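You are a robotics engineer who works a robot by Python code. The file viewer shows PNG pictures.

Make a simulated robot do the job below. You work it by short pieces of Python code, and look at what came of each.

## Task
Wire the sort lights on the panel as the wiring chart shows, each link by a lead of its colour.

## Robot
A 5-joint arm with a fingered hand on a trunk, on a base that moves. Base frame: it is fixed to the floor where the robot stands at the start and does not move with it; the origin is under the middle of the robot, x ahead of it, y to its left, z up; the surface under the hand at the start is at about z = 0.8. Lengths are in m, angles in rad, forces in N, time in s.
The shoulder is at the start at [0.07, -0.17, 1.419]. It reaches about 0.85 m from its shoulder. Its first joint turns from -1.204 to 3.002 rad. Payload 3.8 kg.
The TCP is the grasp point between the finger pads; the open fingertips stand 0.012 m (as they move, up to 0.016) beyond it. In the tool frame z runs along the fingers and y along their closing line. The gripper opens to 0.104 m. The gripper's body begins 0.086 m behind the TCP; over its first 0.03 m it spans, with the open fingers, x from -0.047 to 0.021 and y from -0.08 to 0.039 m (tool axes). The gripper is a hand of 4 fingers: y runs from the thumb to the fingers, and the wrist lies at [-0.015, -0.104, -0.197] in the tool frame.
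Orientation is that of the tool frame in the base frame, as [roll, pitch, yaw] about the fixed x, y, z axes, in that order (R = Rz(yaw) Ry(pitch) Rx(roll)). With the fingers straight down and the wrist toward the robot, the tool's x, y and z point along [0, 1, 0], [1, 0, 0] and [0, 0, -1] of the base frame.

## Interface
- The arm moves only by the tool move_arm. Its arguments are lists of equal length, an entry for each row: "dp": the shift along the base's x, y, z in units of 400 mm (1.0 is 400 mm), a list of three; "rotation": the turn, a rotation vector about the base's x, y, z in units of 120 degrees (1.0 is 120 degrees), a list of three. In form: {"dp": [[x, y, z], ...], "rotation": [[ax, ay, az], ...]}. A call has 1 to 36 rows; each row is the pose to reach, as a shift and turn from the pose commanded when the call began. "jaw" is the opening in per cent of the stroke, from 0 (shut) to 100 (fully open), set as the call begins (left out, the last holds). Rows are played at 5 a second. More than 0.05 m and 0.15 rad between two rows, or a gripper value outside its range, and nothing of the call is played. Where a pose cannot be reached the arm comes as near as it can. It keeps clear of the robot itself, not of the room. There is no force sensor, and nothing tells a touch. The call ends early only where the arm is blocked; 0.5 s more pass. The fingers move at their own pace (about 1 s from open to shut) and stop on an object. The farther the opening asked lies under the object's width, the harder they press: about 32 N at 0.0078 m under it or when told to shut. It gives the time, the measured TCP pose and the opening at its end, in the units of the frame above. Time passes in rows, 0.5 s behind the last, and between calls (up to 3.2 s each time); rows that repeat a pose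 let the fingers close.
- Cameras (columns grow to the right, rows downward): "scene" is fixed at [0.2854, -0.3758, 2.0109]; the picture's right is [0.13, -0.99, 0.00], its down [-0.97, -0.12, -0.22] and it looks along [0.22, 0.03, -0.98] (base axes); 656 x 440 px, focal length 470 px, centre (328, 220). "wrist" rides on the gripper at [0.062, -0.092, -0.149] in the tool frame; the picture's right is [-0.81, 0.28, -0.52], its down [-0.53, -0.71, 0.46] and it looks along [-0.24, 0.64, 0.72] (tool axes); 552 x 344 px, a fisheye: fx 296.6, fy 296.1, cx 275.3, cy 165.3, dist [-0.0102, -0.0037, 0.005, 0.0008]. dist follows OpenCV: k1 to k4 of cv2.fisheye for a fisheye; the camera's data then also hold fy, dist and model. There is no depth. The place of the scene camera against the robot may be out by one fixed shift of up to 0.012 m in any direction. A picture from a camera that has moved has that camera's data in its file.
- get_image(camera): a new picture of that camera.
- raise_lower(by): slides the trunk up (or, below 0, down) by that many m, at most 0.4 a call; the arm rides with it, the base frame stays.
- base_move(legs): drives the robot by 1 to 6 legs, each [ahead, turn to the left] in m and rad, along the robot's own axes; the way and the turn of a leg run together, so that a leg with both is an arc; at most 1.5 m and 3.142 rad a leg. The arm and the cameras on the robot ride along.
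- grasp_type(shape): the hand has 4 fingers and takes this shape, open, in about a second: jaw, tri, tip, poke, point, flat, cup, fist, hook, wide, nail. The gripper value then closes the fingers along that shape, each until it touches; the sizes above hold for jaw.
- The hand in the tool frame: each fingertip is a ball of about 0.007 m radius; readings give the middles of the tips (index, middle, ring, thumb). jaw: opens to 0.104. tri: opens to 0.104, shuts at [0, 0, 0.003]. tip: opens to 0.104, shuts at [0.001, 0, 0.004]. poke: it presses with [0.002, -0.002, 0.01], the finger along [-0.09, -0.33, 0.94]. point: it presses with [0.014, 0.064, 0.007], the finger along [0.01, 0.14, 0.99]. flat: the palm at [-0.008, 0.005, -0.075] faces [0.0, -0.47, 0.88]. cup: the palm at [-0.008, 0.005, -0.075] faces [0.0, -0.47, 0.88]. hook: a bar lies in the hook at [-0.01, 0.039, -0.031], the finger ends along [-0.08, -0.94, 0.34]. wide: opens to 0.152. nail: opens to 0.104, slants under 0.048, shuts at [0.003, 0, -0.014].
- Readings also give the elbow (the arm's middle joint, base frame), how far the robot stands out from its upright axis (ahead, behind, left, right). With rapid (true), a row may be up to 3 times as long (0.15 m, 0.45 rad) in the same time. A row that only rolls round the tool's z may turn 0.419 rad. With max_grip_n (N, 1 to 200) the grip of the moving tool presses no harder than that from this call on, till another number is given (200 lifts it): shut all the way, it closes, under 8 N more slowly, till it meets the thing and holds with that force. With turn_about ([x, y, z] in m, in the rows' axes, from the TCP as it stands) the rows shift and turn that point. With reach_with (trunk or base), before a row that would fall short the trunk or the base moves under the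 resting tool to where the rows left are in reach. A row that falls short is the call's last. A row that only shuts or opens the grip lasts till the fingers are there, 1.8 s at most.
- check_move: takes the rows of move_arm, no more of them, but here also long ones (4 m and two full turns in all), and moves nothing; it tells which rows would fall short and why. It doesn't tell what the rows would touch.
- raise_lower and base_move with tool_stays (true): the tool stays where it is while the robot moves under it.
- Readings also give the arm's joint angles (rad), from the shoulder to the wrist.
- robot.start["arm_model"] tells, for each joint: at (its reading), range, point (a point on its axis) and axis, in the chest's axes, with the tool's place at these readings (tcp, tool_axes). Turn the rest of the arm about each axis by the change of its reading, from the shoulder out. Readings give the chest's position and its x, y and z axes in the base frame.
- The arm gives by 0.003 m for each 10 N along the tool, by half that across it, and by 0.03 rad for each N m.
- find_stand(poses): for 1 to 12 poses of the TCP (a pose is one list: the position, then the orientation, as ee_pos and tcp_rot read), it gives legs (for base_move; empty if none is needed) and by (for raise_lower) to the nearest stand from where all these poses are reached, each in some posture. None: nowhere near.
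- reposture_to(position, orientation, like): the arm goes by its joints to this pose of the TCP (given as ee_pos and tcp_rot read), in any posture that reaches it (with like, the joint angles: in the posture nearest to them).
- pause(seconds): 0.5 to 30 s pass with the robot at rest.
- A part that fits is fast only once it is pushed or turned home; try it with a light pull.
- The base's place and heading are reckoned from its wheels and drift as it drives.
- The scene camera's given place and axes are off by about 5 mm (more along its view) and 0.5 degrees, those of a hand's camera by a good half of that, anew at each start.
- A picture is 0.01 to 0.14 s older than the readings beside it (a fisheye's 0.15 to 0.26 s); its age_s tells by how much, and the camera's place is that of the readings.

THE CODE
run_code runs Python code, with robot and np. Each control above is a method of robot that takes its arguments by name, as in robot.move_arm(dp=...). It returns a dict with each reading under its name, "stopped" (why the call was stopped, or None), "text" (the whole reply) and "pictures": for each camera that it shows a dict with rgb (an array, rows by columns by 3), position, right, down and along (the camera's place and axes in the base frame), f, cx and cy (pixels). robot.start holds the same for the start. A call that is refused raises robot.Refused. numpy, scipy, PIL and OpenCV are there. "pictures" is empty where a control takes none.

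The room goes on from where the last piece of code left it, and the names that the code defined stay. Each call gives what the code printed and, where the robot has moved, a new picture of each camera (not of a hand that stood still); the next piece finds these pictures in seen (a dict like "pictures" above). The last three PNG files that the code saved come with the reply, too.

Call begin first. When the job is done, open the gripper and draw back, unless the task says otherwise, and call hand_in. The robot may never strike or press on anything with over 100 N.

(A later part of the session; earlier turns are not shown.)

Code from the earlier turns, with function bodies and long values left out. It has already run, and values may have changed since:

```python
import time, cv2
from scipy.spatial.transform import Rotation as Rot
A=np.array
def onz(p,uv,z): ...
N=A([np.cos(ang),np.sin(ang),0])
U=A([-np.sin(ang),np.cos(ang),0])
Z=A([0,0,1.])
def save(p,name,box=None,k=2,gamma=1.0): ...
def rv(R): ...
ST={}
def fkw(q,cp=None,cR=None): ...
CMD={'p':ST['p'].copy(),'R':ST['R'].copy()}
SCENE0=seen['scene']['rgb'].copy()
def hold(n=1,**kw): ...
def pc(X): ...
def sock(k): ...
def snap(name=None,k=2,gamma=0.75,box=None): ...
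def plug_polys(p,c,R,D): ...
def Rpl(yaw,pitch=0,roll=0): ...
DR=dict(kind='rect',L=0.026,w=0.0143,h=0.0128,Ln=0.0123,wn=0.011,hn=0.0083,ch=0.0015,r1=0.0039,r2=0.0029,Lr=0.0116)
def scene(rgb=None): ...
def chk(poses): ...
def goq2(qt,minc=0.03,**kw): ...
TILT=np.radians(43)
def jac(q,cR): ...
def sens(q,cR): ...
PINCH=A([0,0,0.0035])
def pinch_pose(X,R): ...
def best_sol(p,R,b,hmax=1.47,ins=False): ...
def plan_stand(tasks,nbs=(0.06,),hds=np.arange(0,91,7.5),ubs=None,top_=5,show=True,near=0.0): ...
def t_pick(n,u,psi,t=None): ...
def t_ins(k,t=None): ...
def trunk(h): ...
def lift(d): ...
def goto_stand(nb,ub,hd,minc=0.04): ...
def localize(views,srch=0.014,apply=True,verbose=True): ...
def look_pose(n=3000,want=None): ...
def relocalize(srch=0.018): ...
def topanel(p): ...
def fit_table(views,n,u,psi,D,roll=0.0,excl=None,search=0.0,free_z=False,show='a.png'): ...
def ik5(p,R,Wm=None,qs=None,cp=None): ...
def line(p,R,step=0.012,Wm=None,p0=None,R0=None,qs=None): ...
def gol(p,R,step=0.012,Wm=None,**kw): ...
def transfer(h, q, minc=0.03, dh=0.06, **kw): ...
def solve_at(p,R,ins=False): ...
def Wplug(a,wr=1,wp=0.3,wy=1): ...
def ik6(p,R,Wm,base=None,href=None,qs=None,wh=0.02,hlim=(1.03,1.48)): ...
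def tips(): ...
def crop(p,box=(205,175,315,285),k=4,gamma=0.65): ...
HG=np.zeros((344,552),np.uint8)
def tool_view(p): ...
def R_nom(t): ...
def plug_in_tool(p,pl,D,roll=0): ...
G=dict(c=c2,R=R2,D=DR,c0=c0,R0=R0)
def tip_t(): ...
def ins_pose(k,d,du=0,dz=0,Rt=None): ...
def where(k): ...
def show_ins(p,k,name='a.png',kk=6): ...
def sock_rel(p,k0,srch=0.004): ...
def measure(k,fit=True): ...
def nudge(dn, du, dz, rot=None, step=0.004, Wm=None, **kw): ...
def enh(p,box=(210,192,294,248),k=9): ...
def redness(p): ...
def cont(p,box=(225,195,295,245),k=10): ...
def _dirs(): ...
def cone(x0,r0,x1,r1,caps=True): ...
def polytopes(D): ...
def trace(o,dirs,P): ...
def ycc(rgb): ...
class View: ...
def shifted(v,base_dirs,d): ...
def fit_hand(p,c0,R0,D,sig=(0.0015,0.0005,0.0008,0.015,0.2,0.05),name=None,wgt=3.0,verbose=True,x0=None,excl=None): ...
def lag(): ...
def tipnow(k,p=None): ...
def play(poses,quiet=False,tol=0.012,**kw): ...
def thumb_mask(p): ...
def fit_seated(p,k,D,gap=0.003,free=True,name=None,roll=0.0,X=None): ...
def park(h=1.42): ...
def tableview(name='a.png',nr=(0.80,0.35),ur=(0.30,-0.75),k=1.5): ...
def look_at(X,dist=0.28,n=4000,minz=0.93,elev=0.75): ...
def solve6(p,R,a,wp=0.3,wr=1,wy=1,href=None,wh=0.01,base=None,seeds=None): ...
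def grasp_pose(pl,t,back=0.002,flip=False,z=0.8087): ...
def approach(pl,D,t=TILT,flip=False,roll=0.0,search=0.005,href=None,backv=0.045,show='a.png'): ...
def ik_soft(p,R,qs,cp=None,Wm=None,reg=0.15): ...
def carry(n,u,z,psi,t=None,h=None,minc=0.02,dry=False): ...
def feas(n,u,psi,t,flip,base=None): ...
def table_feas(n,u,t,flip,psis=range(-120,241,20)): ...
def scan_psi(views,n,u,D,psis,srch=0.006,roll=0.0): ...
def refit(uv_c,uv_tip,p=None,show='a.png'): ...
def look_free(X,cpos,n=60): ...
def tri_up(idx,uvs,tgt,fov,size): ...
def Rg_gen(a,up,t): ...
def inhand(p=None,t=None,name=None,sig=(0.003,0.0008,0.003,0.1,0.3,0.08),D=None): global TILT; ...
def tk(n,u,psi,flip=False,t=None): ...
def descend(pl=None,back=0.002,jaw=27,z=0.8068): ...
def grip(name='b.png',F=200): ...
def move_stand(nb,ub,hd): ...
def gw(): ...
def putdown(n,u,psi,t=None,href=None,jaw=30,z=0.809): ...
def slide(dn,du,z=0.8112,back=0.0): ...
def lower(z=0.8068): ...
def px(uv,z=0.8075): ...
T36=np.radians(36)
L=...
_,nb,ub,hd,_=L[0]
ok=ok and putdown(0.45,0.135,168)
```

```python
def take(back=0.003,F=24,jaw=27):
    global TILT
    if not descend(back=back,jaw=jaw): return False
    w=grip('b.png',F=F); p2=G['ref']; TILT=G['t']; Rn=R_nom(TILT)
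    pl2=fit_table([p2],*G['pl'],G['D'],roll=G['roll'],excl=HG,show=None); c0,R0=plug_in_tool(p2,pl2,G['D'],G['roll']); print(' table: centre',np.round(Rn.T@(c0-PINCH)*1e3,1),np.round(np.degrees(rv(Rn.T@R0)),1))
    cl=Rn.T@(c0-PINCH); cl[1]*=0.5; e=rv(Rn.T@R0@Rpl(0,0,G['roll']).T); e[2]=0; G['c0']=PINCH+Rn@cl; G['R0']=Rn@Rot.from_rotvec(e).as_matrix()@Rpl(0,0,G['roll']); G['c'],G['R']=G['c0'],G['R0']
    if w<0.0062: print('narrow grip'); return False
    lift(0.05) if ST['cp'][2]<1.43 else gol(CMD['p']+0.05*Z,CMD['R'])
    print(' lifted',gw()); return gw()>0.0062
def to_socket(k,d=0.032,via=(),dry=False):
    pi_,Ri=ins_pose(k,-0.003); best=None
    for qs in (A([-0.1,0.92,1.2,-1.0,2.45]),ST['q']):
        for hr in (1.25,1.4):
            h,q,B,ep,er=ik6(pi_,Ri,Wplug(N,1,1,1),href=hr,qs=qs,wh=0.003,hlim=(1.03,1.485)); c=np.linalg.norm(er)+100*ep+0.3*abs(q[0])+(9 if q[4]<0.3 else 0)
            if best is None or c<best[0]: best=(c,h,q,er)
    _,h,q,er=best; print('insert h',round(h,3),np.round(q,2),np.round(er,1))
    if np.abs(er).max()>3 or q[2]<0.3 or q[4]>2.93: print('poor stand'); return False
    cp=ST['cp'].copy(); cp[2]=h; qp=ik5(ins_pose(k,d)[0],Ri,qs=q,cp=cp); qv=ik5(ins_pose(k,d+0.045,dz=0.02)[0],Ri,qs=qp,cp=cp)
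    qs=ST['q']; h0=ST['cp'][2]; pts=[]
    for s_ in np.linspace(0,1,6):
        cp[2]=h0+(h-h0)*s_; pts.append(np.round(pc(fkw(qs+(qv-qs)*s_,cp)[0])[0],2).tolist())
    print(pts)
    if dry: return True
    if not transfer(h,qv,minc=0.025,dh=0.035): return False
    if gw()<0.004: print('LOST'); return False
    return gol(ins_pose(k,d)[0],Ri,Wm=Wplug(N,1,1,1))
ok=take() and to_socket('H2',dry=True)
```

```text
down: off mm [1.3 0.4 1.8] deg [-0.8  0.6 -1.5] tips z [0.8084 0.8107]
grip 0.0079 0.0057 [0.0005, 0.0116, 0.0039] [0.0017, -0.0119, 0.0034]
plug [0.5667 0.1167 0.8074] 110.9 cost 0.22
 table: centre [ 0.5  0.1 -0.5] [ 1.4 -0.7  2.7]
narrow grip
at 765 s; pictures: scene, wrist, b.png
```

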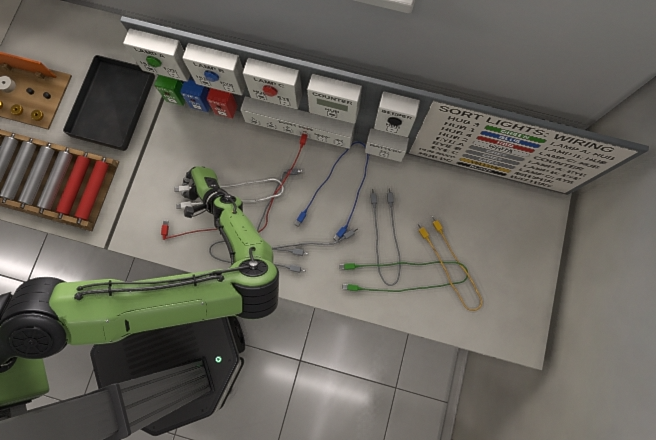

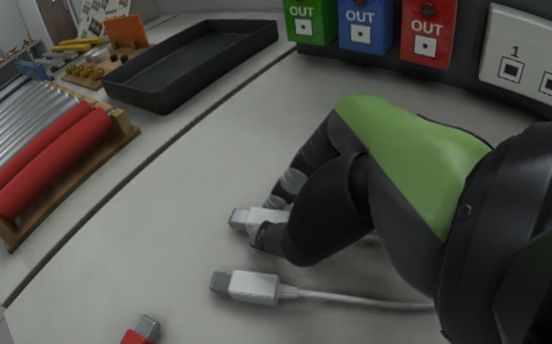

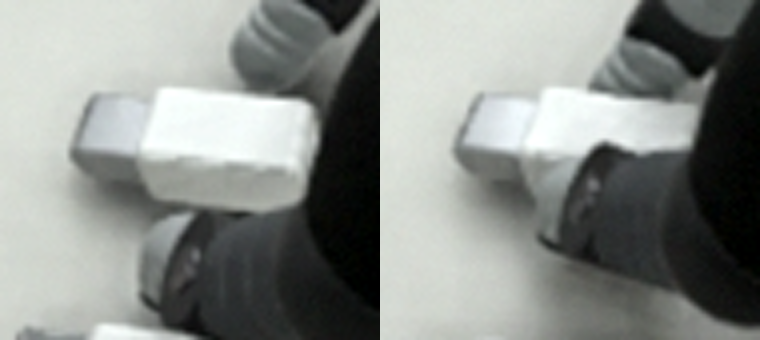

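```python
for d in (0.01,0.02):
    lift(d); hold(1); f=ST['r']['fingertips']; print(gw(),f[0],f[3])
p=snap(); fit_hand(p,G['c0'],G['R0'],DR,name='a.png')
```

```text
0.005 [0.0009, 0.0114, 0.0056] [0.0024, -0.0133, 0.0024]
0.005 [0.0009, 0.0114, 0.0056] [0.0024, -0.0133, 0.0024]
in hand: centre [ 0.7  0.7 -1.1] roll,pitch,yaw [ 2.1 -1.2  4.2] tip [26.   2.5 -0.5] cost 0.24
at 768 s; pictures: scene, wrist, a.png
```

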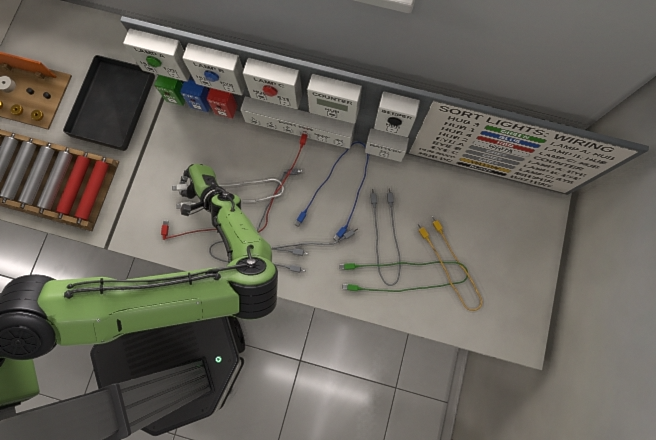

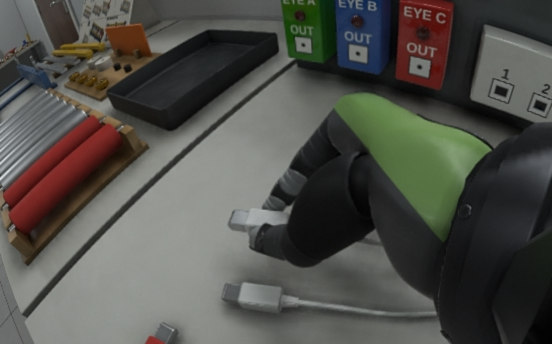

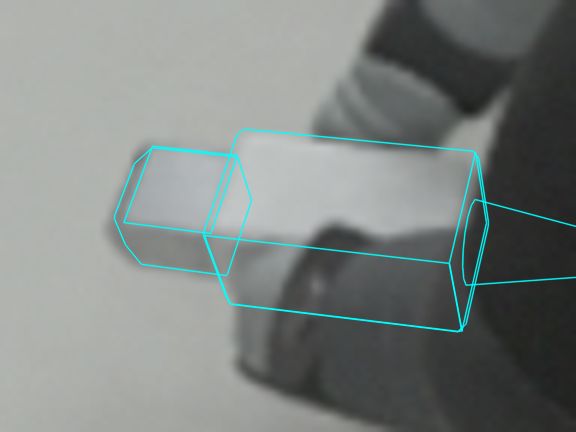

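```python
def gw():
    f=ST['r']['fingertips']; return round(f[0][1]-f[3][1]-0.015,4)
def take(back=0.003,F=24,jaw=27):
    global TILT
    if not descend(back=back,jaw=jaw): return False
    grip('b.png',F=F); p2=G['ref']; TILT=G['t']; Rn=R_nom(TILT)
    pl2=fit_table([p2],*G['pl'],G['D'],roll=G['roll'],excl=HG,show=None); c0,R0=plug_in_tool(p2,pl2,G['D'],G['roll']); print(' table: centre',np.round(Rn.T@(c0-PINCH)*1e3,1),np.round(np.degrees(rv(Rn.T@R0)),1))
    cl=Rn.T@(c0-PINCH); cl[1]*=0.5; e=rv(Rn.T@R0@Rpl(0,0,G['roll']).T); e[2]*=0.5; G['c0']=PINCH+Rn@cl; G['R0']=Rn@Rot.from_rotvec(e).as_matrix()@Rpl(0,0,G['roll']); G['c'],G['R']=G['c0'],G['R0']
    if gw()<0.006 or cl[2]<-0.003: print('doubtful grip',gw()); return False
    lift(0.05) if ST['cp'][2]<1.43 else gol(CMD['p']+0.05*Z,CMD['R'])
    print(' lifted',gw()); return gw()>0.006
Rn=R_nom(TILT); G['R0']=Rn@Rot.from_rotvec(np.radians([1.4,-0.7,2.5])).as_matrix(); G['c'],G['R']=G['c0'],G['R0']
lift(0.03); ok=to_socket('H2',dry=True)
```

```text
insert h 1.217 [-0.09  0.95  1.7  -1.6   2.56] [0. 0. 0.]
[[0.56, 0.11, 0.87], [0.62, 0.09, 0.85], [0.67, 0.06, 0.84], [0.69, 0.02, 0.85], [0.7, -0.02, 0.86], [0.67, -0.06, 0.88]]
at 769 s; pictures: scene, wrist
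```

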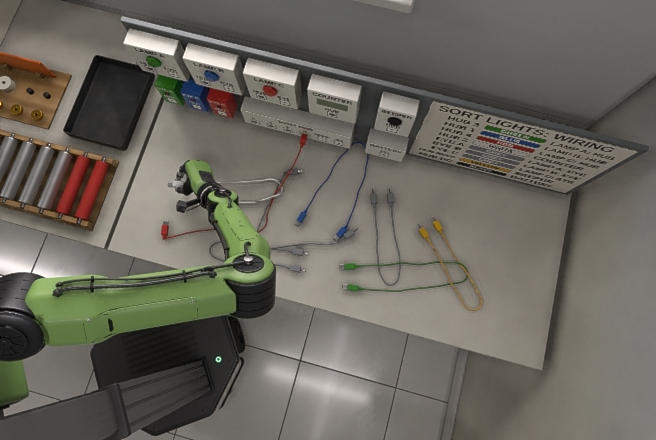

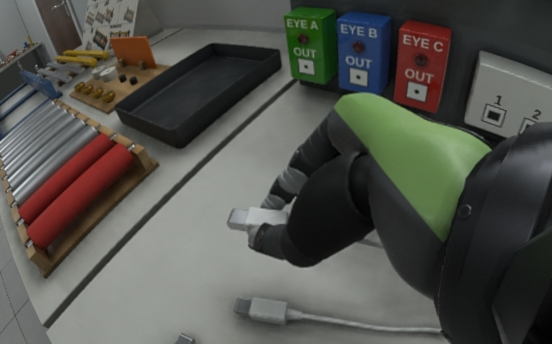

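```python
def measure(k,fit=True):
    p=snap(); X=sock_rel(p,k)
    if fit:
        c,R=fit_hand(p,G['c0'],G['R0'],G['D'],sig=(0.0015,0.0005,0.0008,0.015,0.2,0.03)); G.update(c=c,R=R)
    t=ST['p']+ST['R']@tip_t()-X; e=rv(np.stack([N,U,Z],1).T@ST['R']@G['R']@Rpl(0,0,G['roll']).T); t=A([t@N,t@U,t[2]])
    print(' tip to socket mm (n,u,z)',np.round(t*1e3,1),'angles',np.round(np.degrees(e),1)); return p,t,e
def ins_pose(k,d,du=0,dz=0,Rt=None):
    Rt=np.stack([N,U,Z],1)@Rpl(0,0,G['roll'])@G['R'].T if Rt is None else Rt
    return sock(k)-d*N+du*U+dz*Z-Rt@tip_t(),Rt
ok=carry(0.61,0.08,0.90,70) and to_socket('H2')
if ok:
    hold(1); localize([snap()],0.005); p,t,e=measure('H2'); show_ins(p,'H2')
```

```text
at [0.61  0.08  0.902] h 1.3 deg off [20.3 -9.4 25.9]
insert h 1.217 [-0.09  0.95  1.7  -1.6   2.56] [0. 0. 0.]
[[0.61, 0.08, 0.9], [0.67, 0.07, 0.87], [0.71, 0.04, 0.86], [0.72, 0.01, 0.86], [0.71, -0.03, 0.87], [0.67, -0.06, 0.88]]
loc ['H1', 'H2', 'H3', 'HDC'] shift mm [ 0.3 -1.2  0.1] yaw deg 0.05 rms 0.1 sig [0.5 0.5 0.5 1.7]
 seen ['H1', 'H2', 'H3', 'HDC'] shift [-0.1  0.3  0.2]
in hand: centre [ 0.9  0.8 -1.7] roll,pitch,yaw [ 1.4 -6.   2.2] tip [26.1  1.8  1. ] cost 0.22
 tip to socket mm (n,u,z) [-32.9   0.8   0.1] angles [-1.3 -6.2 -0.7]
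at 785 s; pictures: scene, wrist, a.png
```

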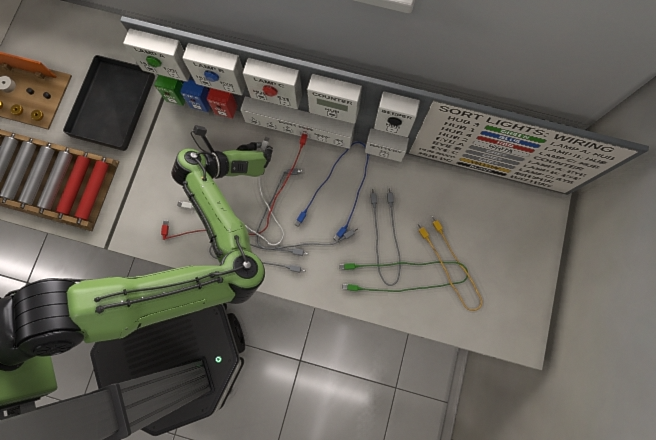

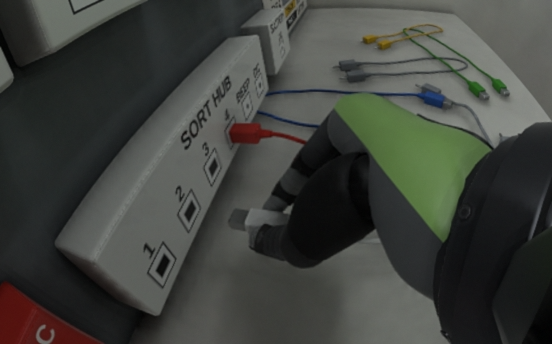

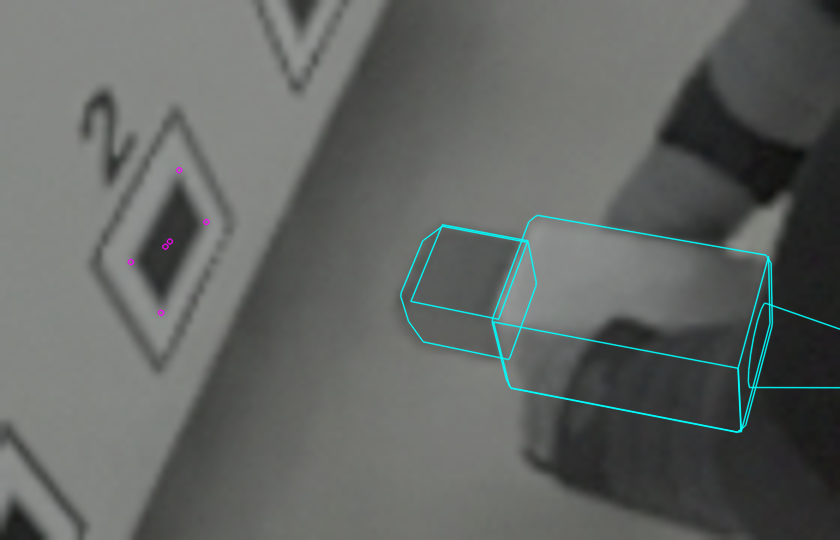

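```python
import inspect
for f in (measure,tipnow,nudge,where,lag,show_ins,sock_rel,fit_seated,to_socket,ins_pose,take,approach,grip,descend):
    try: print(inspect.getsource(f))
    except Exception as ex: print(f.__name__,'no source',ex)
p,t,e=measure('H2')
print(t,e)
```

```text
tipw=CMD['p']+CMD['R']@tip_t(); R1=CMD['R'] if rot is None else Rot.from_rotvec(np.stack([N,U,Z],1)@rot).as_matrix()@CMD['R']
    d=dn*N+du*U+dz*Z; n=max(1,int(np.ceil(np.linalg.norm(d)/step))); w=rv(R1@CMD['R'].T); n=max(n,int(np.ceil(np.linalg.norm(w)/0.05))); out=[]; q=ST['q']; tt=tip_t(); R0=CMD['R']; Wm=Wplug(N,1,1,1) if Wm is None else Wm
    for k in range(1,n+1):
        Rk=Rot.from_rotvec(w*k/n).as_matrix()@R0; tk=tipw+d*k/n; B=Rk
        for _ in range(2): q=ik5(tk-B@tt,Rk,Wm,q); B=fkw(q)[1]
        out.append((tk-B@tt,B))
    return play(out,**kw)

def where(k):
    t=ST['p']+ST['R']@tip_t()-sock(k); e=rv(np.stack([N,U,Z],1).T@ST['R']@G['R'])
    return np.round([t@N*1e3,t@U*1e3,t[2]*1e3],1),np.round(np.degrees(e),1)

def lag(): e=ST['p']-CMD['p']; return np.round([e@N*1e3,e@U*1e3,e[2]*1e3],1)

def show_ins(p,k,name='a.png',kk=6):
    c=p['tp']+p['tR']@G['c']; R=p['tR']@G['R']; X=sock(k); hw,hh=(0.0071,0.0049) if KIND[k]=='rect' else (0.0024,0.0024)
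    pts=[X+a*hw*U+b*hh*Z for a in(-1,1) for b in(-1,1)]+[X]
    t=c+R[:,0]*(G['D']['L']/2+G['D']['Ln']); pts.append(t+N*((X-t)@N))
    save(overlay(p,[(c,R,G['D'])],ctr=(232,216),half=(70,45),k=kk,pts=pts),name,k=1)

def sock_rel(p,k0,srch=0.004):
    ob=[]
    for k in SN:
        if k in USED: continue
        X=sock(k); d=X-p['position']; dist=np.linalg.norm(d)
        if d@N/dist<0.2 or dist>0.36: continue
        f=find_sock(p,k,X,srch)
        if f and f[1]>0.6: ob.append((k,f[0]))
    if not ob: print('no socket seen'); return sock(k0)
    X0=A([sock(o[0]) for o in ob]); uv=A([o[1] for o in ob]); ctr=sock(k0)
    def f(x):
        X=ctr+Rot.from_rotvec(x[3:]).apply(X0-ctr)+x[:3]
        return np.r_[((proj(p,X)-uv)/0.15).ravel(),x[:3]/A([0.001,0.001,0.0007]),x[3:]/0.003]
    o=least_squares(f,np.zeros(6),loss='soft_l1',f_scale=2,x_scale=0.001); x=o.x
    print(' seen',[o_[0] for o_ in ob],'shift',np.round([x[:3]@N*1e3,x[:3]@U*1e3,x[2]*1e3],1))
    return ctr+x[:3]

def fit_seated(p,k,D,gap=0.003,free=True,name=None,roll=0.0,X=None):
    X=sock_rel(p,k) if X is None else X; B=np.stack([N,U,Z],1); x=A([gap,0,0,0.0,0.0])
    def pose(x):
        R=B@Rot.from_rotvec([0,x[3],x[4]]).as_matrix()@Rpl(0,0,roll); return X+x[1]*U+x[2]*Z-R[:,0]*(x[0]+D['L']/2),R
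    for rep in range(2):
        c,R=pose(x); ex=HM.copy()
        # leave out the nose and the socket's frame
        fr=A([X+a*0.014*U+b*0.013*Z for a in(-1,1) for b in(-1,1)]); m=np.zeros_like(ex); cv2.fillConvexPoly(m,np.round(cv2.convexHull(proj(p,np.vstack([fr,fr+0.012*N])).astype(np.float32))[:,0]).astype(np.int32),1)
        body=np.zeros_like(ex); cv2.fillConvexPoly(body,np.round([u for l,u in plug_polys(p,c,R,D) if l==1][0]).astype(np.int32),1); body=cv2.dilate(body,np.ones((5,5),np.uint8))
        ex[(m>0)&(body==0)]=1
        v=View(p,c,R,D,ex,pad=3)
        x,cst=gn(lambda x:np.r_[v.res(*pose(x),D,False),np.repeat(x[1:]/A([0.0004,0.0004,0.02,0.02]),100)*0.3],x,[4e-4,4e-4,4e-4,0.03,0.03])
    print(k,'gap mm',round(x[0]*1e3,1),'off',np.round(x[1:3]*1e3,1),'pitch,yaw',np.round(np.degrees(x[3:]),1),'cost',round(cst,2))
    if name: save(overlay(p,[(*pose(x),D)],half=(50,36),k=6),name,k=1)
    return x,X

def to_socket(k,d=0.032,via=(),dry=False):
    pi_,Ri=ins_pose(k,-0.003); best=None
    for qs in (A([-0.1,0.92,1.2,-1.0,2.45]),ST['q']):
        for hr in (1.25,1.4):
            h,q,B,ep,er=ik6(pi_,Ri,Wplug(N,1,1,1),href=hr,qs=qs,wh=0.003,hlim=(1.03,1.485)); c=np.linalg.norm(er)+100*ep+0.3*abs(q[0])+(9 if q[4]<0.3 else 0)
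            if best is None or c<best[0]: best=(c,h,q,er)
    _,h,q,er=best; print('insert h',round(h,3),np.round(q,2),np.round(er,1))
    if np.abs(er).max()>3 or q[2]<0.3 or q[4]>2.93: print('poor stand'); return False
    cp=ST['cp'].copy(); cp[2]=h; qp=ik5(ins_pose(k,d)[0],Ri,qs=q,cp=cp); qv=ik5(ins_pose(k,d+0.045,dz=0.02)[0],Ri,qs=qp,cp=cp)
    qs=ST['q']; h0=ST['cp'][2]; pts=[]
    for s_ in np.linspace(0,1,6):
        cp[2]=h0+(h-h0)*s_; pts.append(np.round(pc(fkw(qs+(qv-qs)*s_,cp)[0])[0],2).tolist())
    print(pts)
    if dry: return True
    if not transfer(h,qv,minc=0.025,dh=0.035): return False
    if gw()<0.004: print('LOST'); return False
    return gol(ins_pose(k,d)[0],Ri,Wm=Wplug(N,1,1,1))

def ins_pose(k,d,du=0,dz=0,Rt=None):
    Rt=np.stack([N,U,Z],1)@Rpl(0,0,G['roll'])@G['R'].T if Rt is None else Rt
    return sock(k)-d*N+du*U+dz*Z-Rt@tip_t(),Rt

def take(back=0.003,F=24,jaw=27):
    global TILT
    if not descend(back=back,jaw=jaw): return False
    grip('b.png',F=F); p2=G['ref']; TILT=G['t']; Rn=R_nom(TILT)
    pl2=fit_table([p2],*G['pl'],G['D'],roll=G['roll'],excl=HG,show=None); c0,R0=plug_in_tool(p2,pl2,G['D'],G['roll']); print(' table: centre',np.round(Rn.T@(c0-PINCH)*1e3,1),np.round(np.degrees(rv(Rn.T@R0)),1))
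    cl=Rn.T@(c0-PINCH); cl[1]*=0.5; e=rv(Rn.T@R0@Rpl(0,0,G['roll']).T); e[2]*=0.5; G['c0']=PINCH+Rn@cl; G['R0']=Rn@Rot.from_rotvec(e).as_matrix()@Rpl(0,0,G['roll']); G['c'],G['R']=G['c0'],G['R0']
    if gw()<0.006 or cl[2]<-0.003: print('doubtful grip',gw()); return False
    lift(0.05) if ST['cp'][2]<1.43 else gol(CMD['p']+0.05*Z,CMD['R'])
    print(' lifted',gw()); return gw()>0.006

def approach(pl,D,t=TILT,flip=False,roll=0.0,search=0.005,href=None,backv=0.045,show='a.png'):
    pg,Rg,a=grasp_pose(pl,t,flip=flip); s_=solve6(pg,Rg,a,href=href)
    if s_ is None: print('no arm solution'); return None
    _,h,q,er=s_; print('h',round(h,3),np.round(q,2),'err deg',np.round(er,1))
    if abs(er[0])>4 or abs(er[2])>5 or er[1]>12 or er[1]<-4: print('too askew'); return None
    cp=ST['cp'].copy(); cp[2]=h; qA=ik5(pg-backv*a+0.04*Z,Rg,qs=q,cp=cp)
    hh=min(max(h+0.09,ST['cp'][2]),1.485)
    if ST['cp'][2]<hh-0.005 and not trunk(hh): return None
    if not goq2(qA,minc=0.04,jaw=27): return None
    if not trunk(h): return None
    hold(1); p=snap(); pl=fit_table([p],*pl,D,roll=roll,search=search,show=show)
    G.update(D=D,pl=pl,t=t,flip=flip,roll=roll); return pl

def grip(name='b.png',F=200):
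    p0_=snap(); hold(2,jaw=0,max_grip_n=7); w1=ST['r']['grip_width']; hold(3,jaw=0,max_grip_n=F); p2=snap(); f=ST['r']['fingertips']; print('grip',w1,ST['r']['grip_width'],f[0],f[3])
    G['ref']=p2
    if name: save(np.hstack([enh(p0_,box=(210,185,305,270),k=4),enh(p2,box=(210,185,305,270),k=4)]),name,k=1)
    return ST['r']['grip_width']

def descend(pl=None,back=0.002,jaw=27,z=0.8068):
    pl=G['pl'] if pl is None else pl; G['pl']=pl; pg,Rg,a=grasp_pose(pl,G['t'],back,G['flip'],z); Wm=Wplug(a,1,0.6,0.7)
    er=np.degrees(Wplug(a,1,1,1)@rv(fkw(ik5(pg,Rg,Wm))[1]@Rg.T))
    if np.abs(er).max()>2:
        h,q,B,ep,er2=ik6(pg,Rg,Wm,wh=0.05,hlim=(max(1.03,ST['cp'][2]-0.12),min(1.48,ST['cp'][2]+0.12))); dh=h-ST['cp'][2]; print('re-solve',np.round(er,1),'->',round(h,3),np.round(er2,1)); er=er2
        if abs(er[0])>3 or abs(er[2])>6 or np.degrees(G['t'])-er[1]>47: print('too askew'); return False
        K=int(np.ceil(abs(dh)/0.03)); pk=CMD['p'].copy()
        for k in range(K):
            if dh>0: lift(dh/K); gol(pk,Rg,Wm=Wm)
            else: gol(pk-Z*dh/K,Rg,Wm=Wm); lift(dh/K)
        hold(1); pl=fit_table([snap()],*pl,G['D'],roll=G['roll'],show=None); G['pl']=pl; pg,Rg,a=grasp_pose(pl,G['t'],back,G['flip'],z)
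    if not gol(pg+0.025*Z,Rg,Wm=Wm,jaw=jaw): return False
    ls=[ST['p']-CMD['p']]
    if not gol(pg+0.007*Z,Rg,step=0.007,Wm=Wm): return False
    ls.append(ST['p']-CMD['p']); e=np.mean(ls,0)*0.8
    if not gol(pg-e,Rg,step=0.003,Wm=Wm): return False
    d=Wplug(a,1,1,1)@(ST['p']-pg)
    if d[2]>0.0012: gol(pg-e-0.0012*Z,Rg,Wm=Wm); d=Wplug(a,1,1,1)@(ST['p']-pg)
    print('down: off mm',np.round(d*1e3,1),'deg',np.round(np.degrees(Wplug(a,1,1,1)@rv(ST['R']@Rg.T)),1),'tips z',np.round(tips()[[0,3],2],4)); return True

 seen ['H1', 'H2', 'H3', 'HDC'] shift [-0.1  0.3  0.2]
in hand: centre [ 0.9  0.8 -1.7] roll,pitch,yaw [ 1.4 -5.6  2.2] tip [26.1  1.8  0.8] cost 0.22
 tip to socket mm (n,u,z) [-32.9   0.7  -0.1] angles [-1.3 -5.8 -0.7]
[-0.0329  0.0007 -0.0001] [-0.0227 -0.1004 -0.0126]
at 785 s; pictures: none, as the robot has not moved
```

```python
nudge(-0.012-t[0],-t[1],-t[2],-e*0.6)
p,t,e=measure('H2'); print(lag())
```

```text
seen ['H1', 'H2', 'H3'] shift [ 1.   0.7 -0.4]
in hand: centre [ 1.4  0.3 -0.6] roll,pitch,yaw [1.2 4.  2. ] tip [26.7  1.1 -2.4] cost 0.22
 tip to socket mm (n,u,z) [-12.5   0.   -3.2] angles [-1.6  6.5 -1.3]
[-0.7  0.7 -1.9]
at 787 s; pictures: scene, wrist
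```

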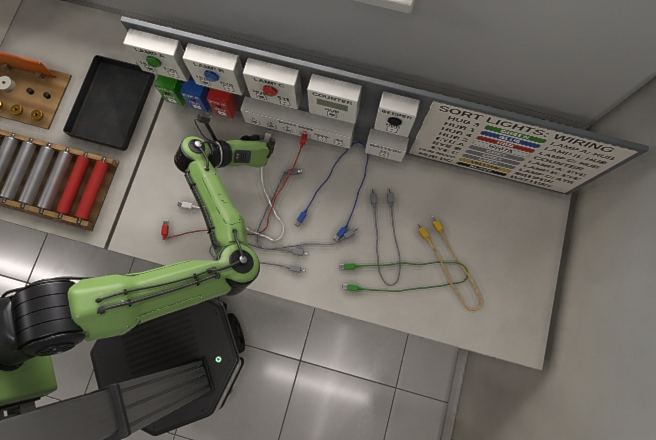

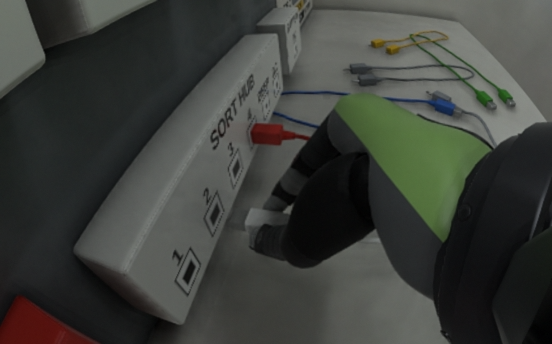

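```python
show_ins(p,'H2','a.png',kk=8)
save(enh(p,box=(190,180,310,265),k=8),'b.png',k=1)
```

```text
at 787 s; pictures: a.png, b.png
```

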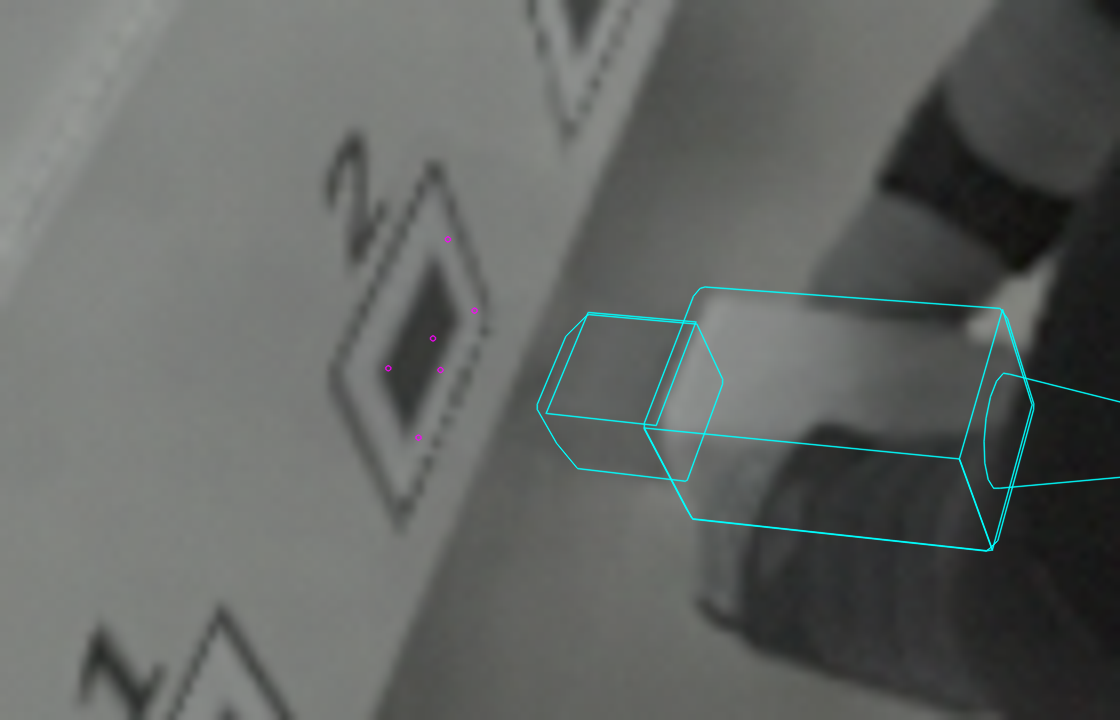

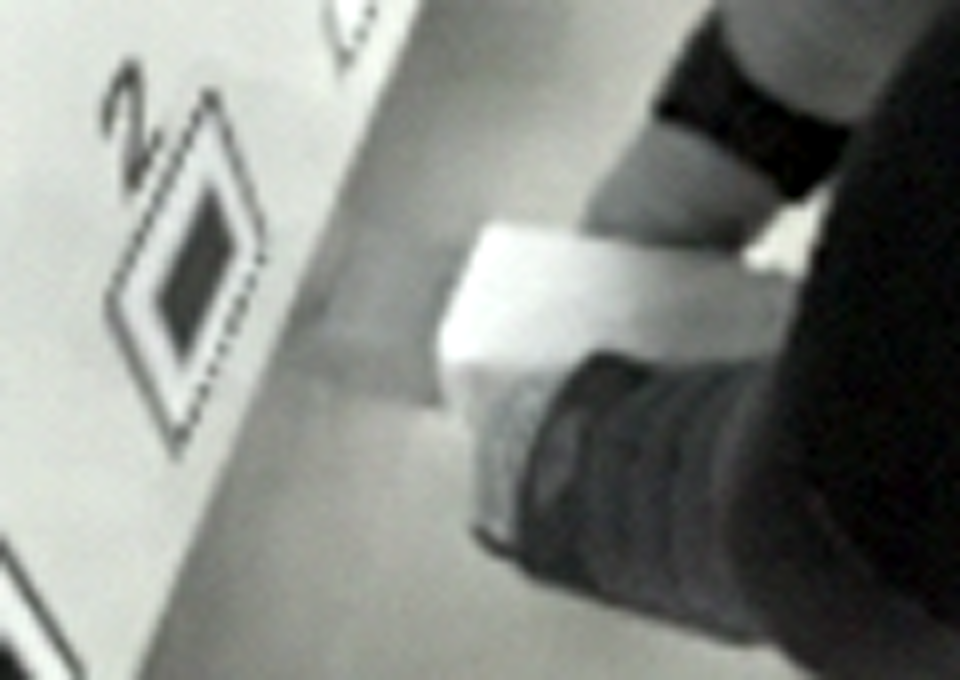

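```python
Rn=R_nom(TILT)
cA=PINCH+Rn@A([0.9,0.8,-1.7])*1e-3; RA=Rn@Rot.from_rotvec(np.radians([1.4,-5.6,2.2])).as_matrix()
hold(1); p=snap()
def ov2(p,items,box=(215,190,295,250),k=10):
    im=enh(p,box=box,k=k).copy()
    T=lambda uv: np.round((((uv-[box[0],box[1]])+0.5)*k-0.5)*16).astype(np.int32)
    for (c,R,D),col in zip(items,[(0,255,255),(255,0,255),(255,255,0)]):
        for l,uv in plug_polys(tool_view(p),c,R,D): cv2.polylines(im,[T(uv)],True,col,1,cv2.LINE_AA,4)
    return im
save(ov2(p,[(cA,RA,G['D'])]),'a.png',k=1)
save(ov2(p,[(G['c'],G['R'],G['D'])]),'b.png',k=1)
save(ov2(G['ref'],[(G['c0'],G['R0'],G['D'])]),'c.png',k=1)
print(lag(),gw())
```

```text
[-0.7 -1.2 -0.8] 0.0095
at 788 s; pictures: scene, wrist, a.png, b.png, c.png
```

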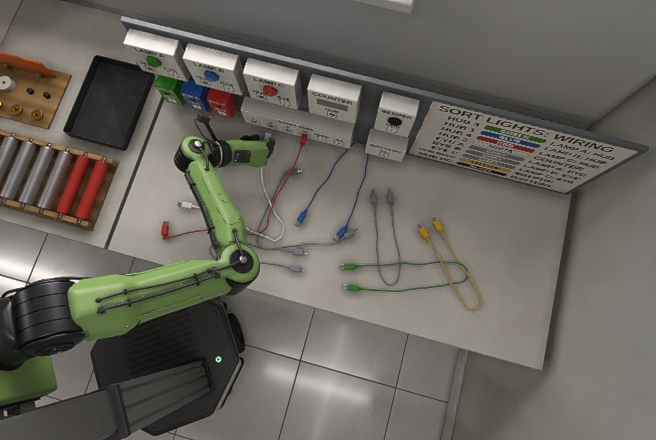

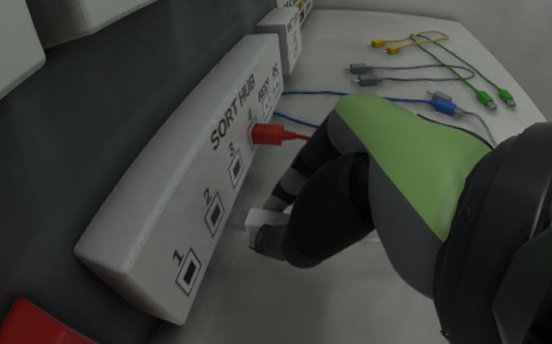

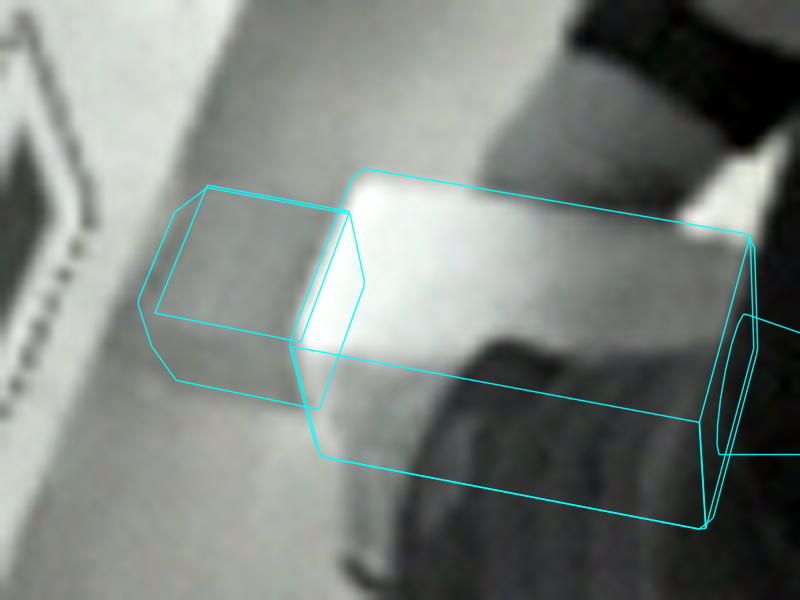

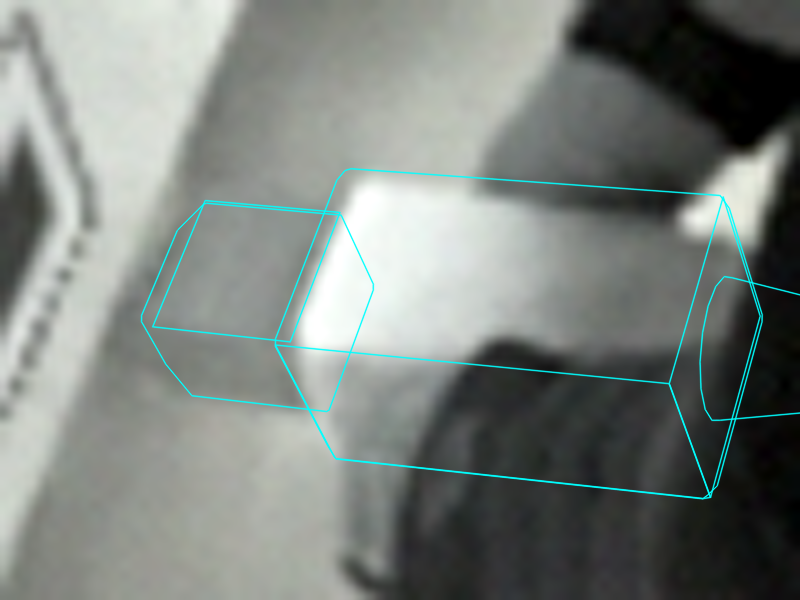

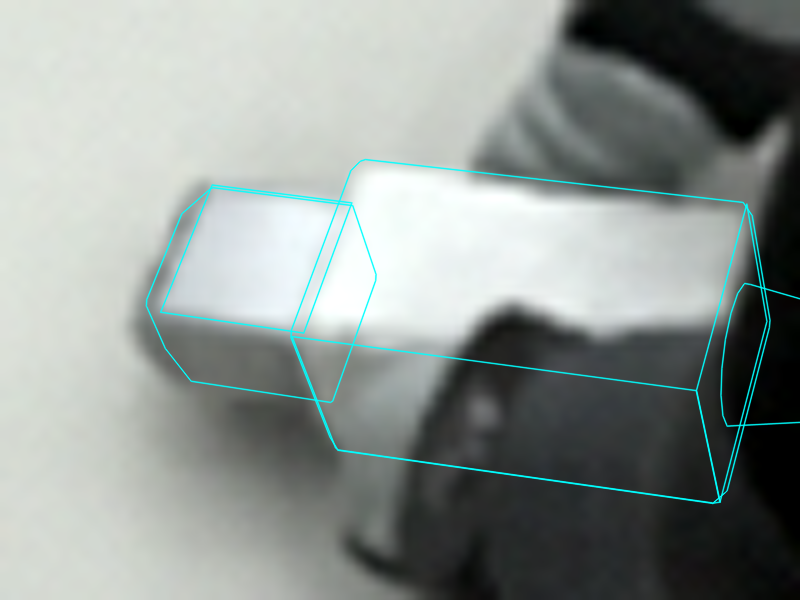

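```python
G['c'],G['R']=cA,RA
p,t,e=measure('H2',fit=False)
nudge(-0.004-t[0],-t[1],-t[2]-0.0003,-e*A([0.6,0.3,0.6])); hold(1)
p,t,e=measure('H2',fit=False); print(lag()); show_ins(p,'H2',kk=8)
```

```text
seen ['H1', 'H2', 'H3'] shift [ 0.1 -0.7  0.6]
 tip to socket mm (n,u,z) [-11.8   0.3   0.1] angles [-1.7 -3.  -0.8]
 seen ['H1', 'H2', 'H3'] shift [1.2 0.7 0.1]
 tip to socket mm (n,u,z) [-4.4  0.8  0.3] angles [-1.6 -2.5 -0.7]
[ 0.1  1.  -0.7]
at 789 s; pictures: scene, wrist, a.png
```

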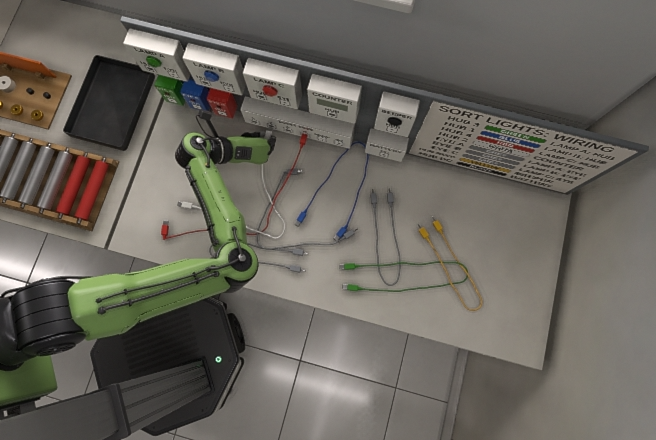

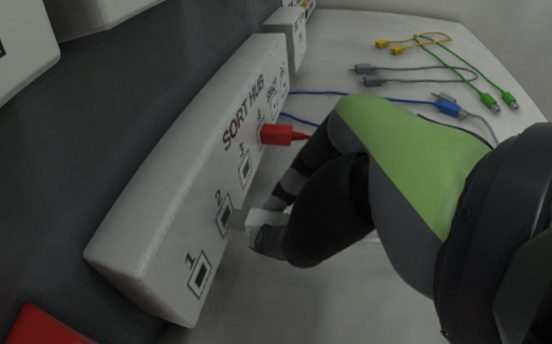

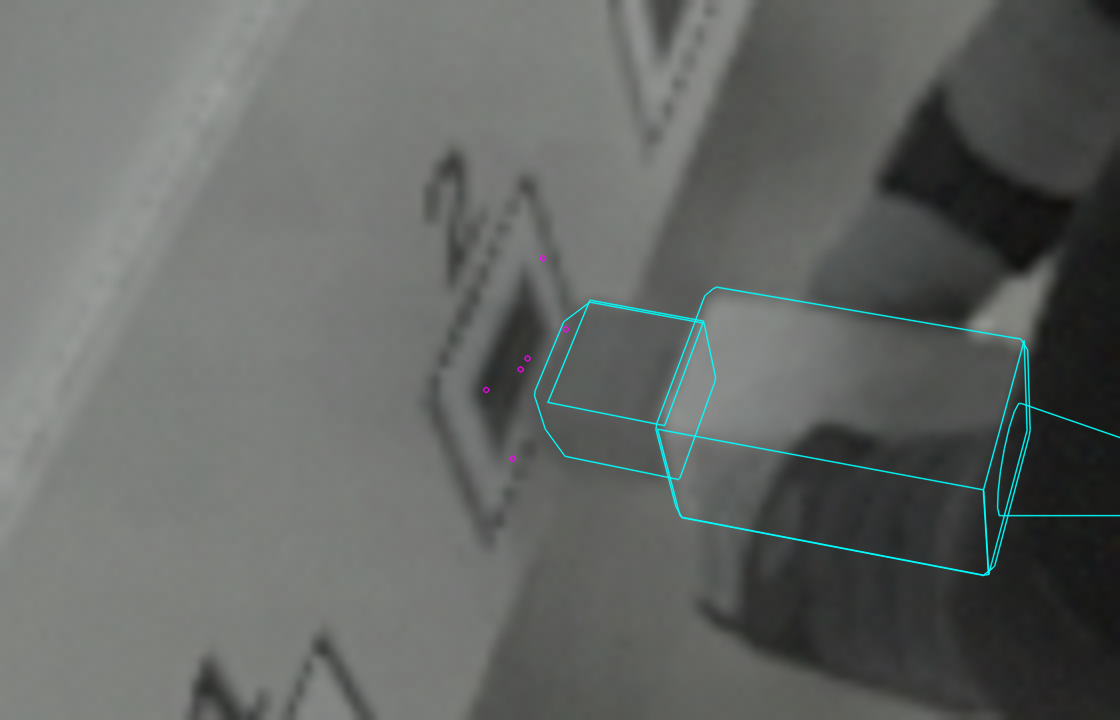

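```python
nudge(0.003,-t[1]*0.6,-t[2]*0.6); print(lag(),where('H2'))
t,p=tipnow('H2'); print(np.round(t*1e3,1))
nudge(0.003,-t[1]*0.5,0); print(lag(),where('H2')); hold(1); p=snap(); print(lag(),where('H2')); show_ins(p,'H2',kk=8)
```

```text
[-0.7 -0.6  0.4] (array([-0.9, -0.6,  1.3]), array([-1.8, -2.5, -0.6]))
no socket seen
[-0.9 -0.6  1.3]
[-0.5 -0.1 -0.3] (array([2.2, 0.1, 0.4]), array([-1.6, -2.1, -0.6]))
[-0.6  0.1 -0. ] (array([2.2, 0.4, 0.7]), array([-1.6, -2.1, -0.5]))
at 790 s; pictures: scene, wrist, a.png
```

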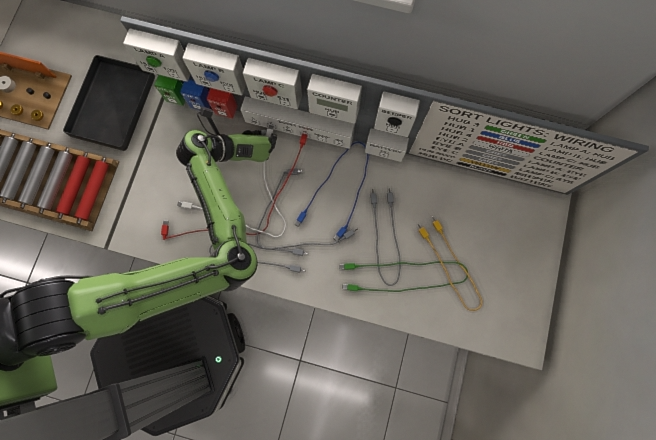

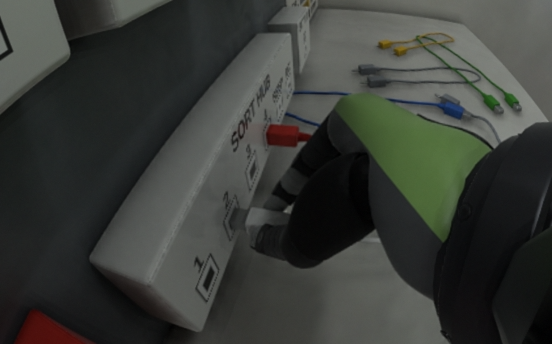

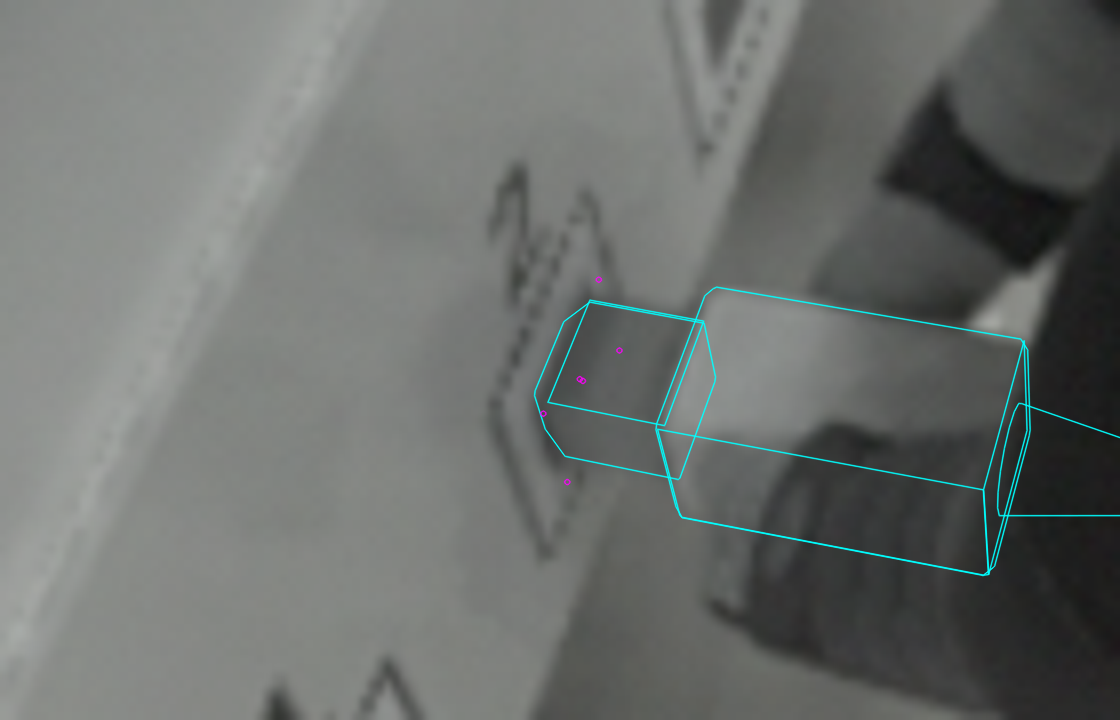

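```python
for i in range(2):
    nudge(0.003,0.0002,0); print(lag(),where('H2'),gw())
    if lag()[0]<-3: break
hold(1); p=snap(); show_ins(p,'H2',kk=8)
```

```text
[-2.1 -0.8  0.3] (array([ 3.7, -0.4,  1.1]), array([-1.5, -2.1, -0.7])) 0.0087
[-2.5 -0.7 -1.7] (array([ 6.3, -0.1, -1. ]), array([-1.3, -2. , -0.5])) 0.0079
at 792 s; pictures: scene, wrist, a.png
```

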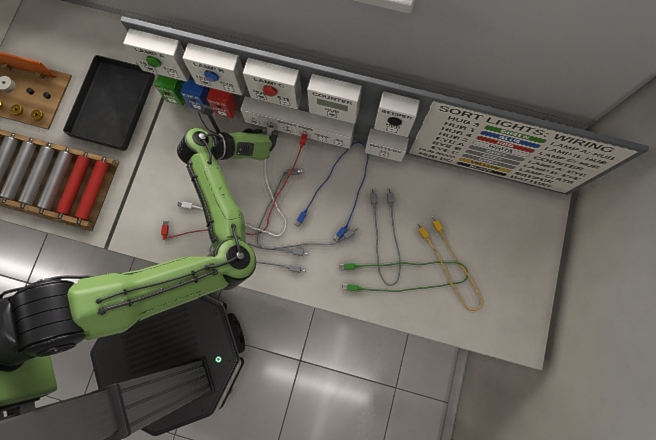

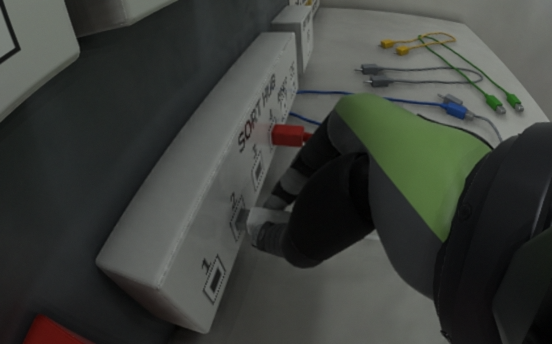

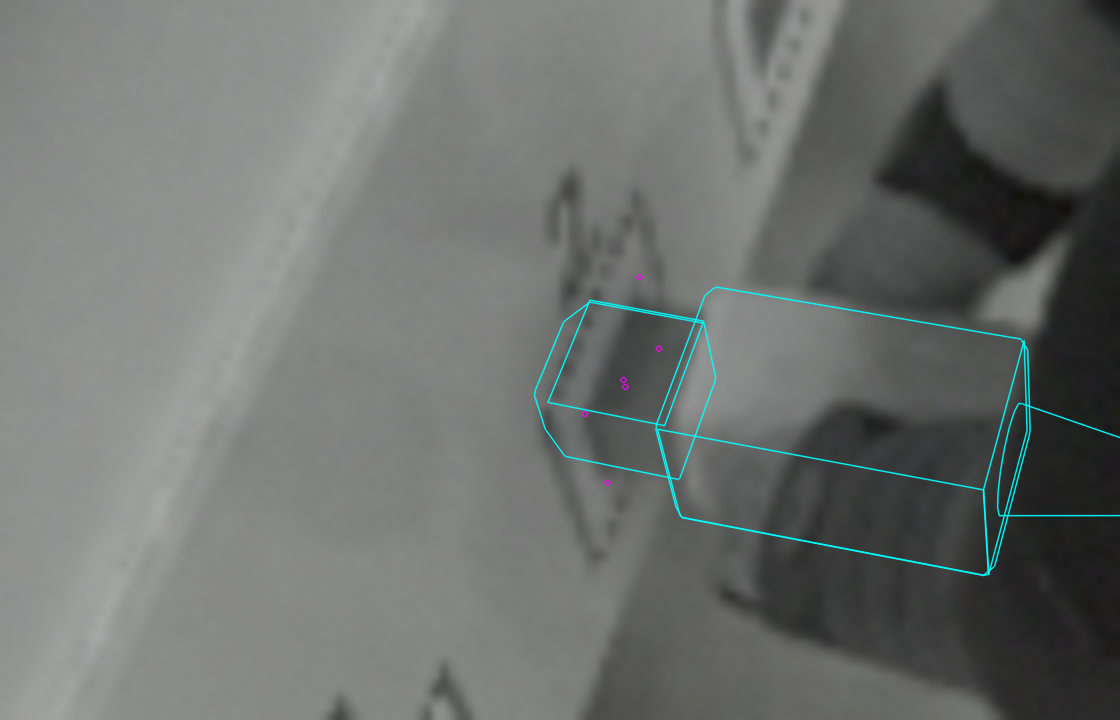

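```python
hold(2,jaw=0,max_grip_n=200); print(lag(),where('H2'),gw())
ims=[]
for i in range(3):
    nudge(0.0022,0.0008,0.0003); print(lag(),where('H2'),gw()); p=snap(); ims.append(enh(p,box=(210,185,305,270),k=4))
    if lag()[0]<-7.5 or gw()<0.005: break
save(np.hstack(ims),'a.png',k=1)
```

```text
[-2.3 -0.2 -1.6] (array([ 6.4,  0.5, -0.9]), array([-1.3, -2. , -0.4])) 0.0079
[-3.2 -0.2 -0.5] (array([7.7, 1.2, 0.5]), array([-1.2, -1.8, -0.5])) 0.0063
[-4.1 -0.6 -0.2] (array([9.1, 1.4, 1.1]), array([-1.1, -1.7, -0.7])) 0.0071
[-5.1 -0.8 -2.2] (array([10.2,  2.1, -0.6]), array([-1. , -1.6, -0.4])) 0.0064
at 794 s; pictures: scene, wrist, a.png
```

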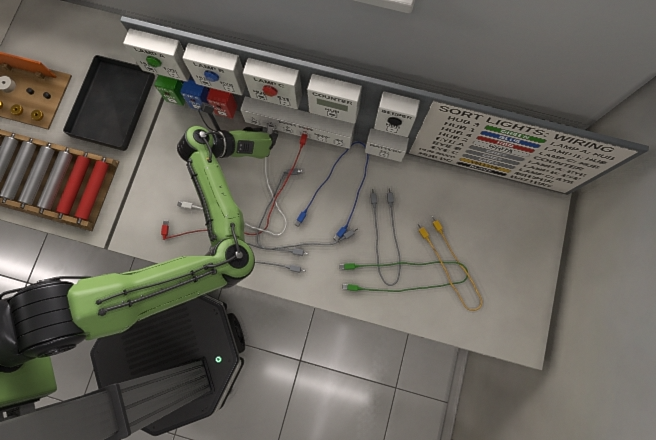

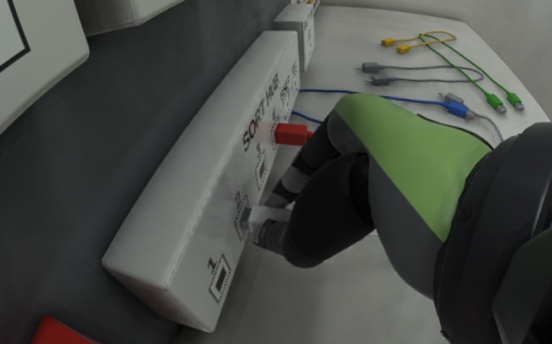

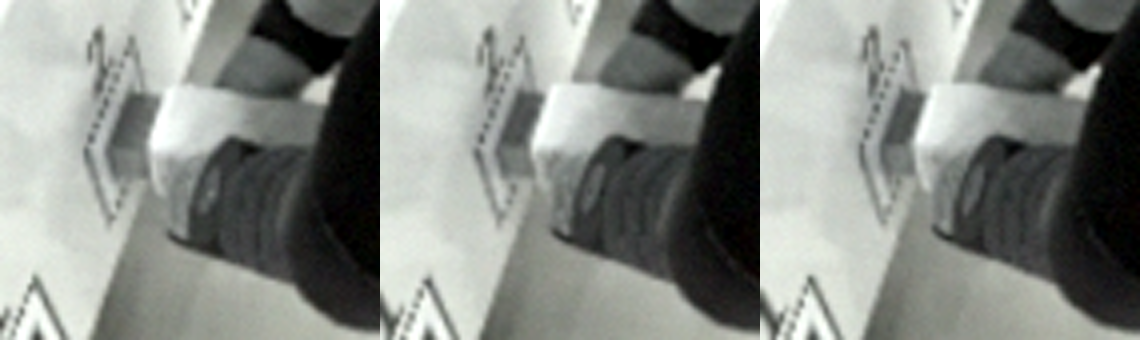

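```python
ims=[]
for i in range(3):
    nudge(0.0022,0.0005,0.0004); print(lag(),where('H2'),gw()); p=snap(); ims.append(enh(p,box=(210,185,305,270),k=4))
    if lag()[0]<-7.5 or gw()<0.004: break
save(np.hstack(ims),'a.png',k=1)
```

```text
[-6.3 -1.9 -0.7] (array([11.2,  1.5,  1.3]), array([-0.8, -1.4, -0.4])) 0.0064
[-6.9 -0.6 -2.5] (array([12.9,  3.2, -0.2]), array([-0.7, -1.3, -0.4])) 0.006
[-6.6 -1.3 -1.9] (array([15.3,  2.9,  0.8]), array([-0.4, -1.3, -0.8])) 0.0077
at 796 s; pictures: scene, wrist, a.png
```

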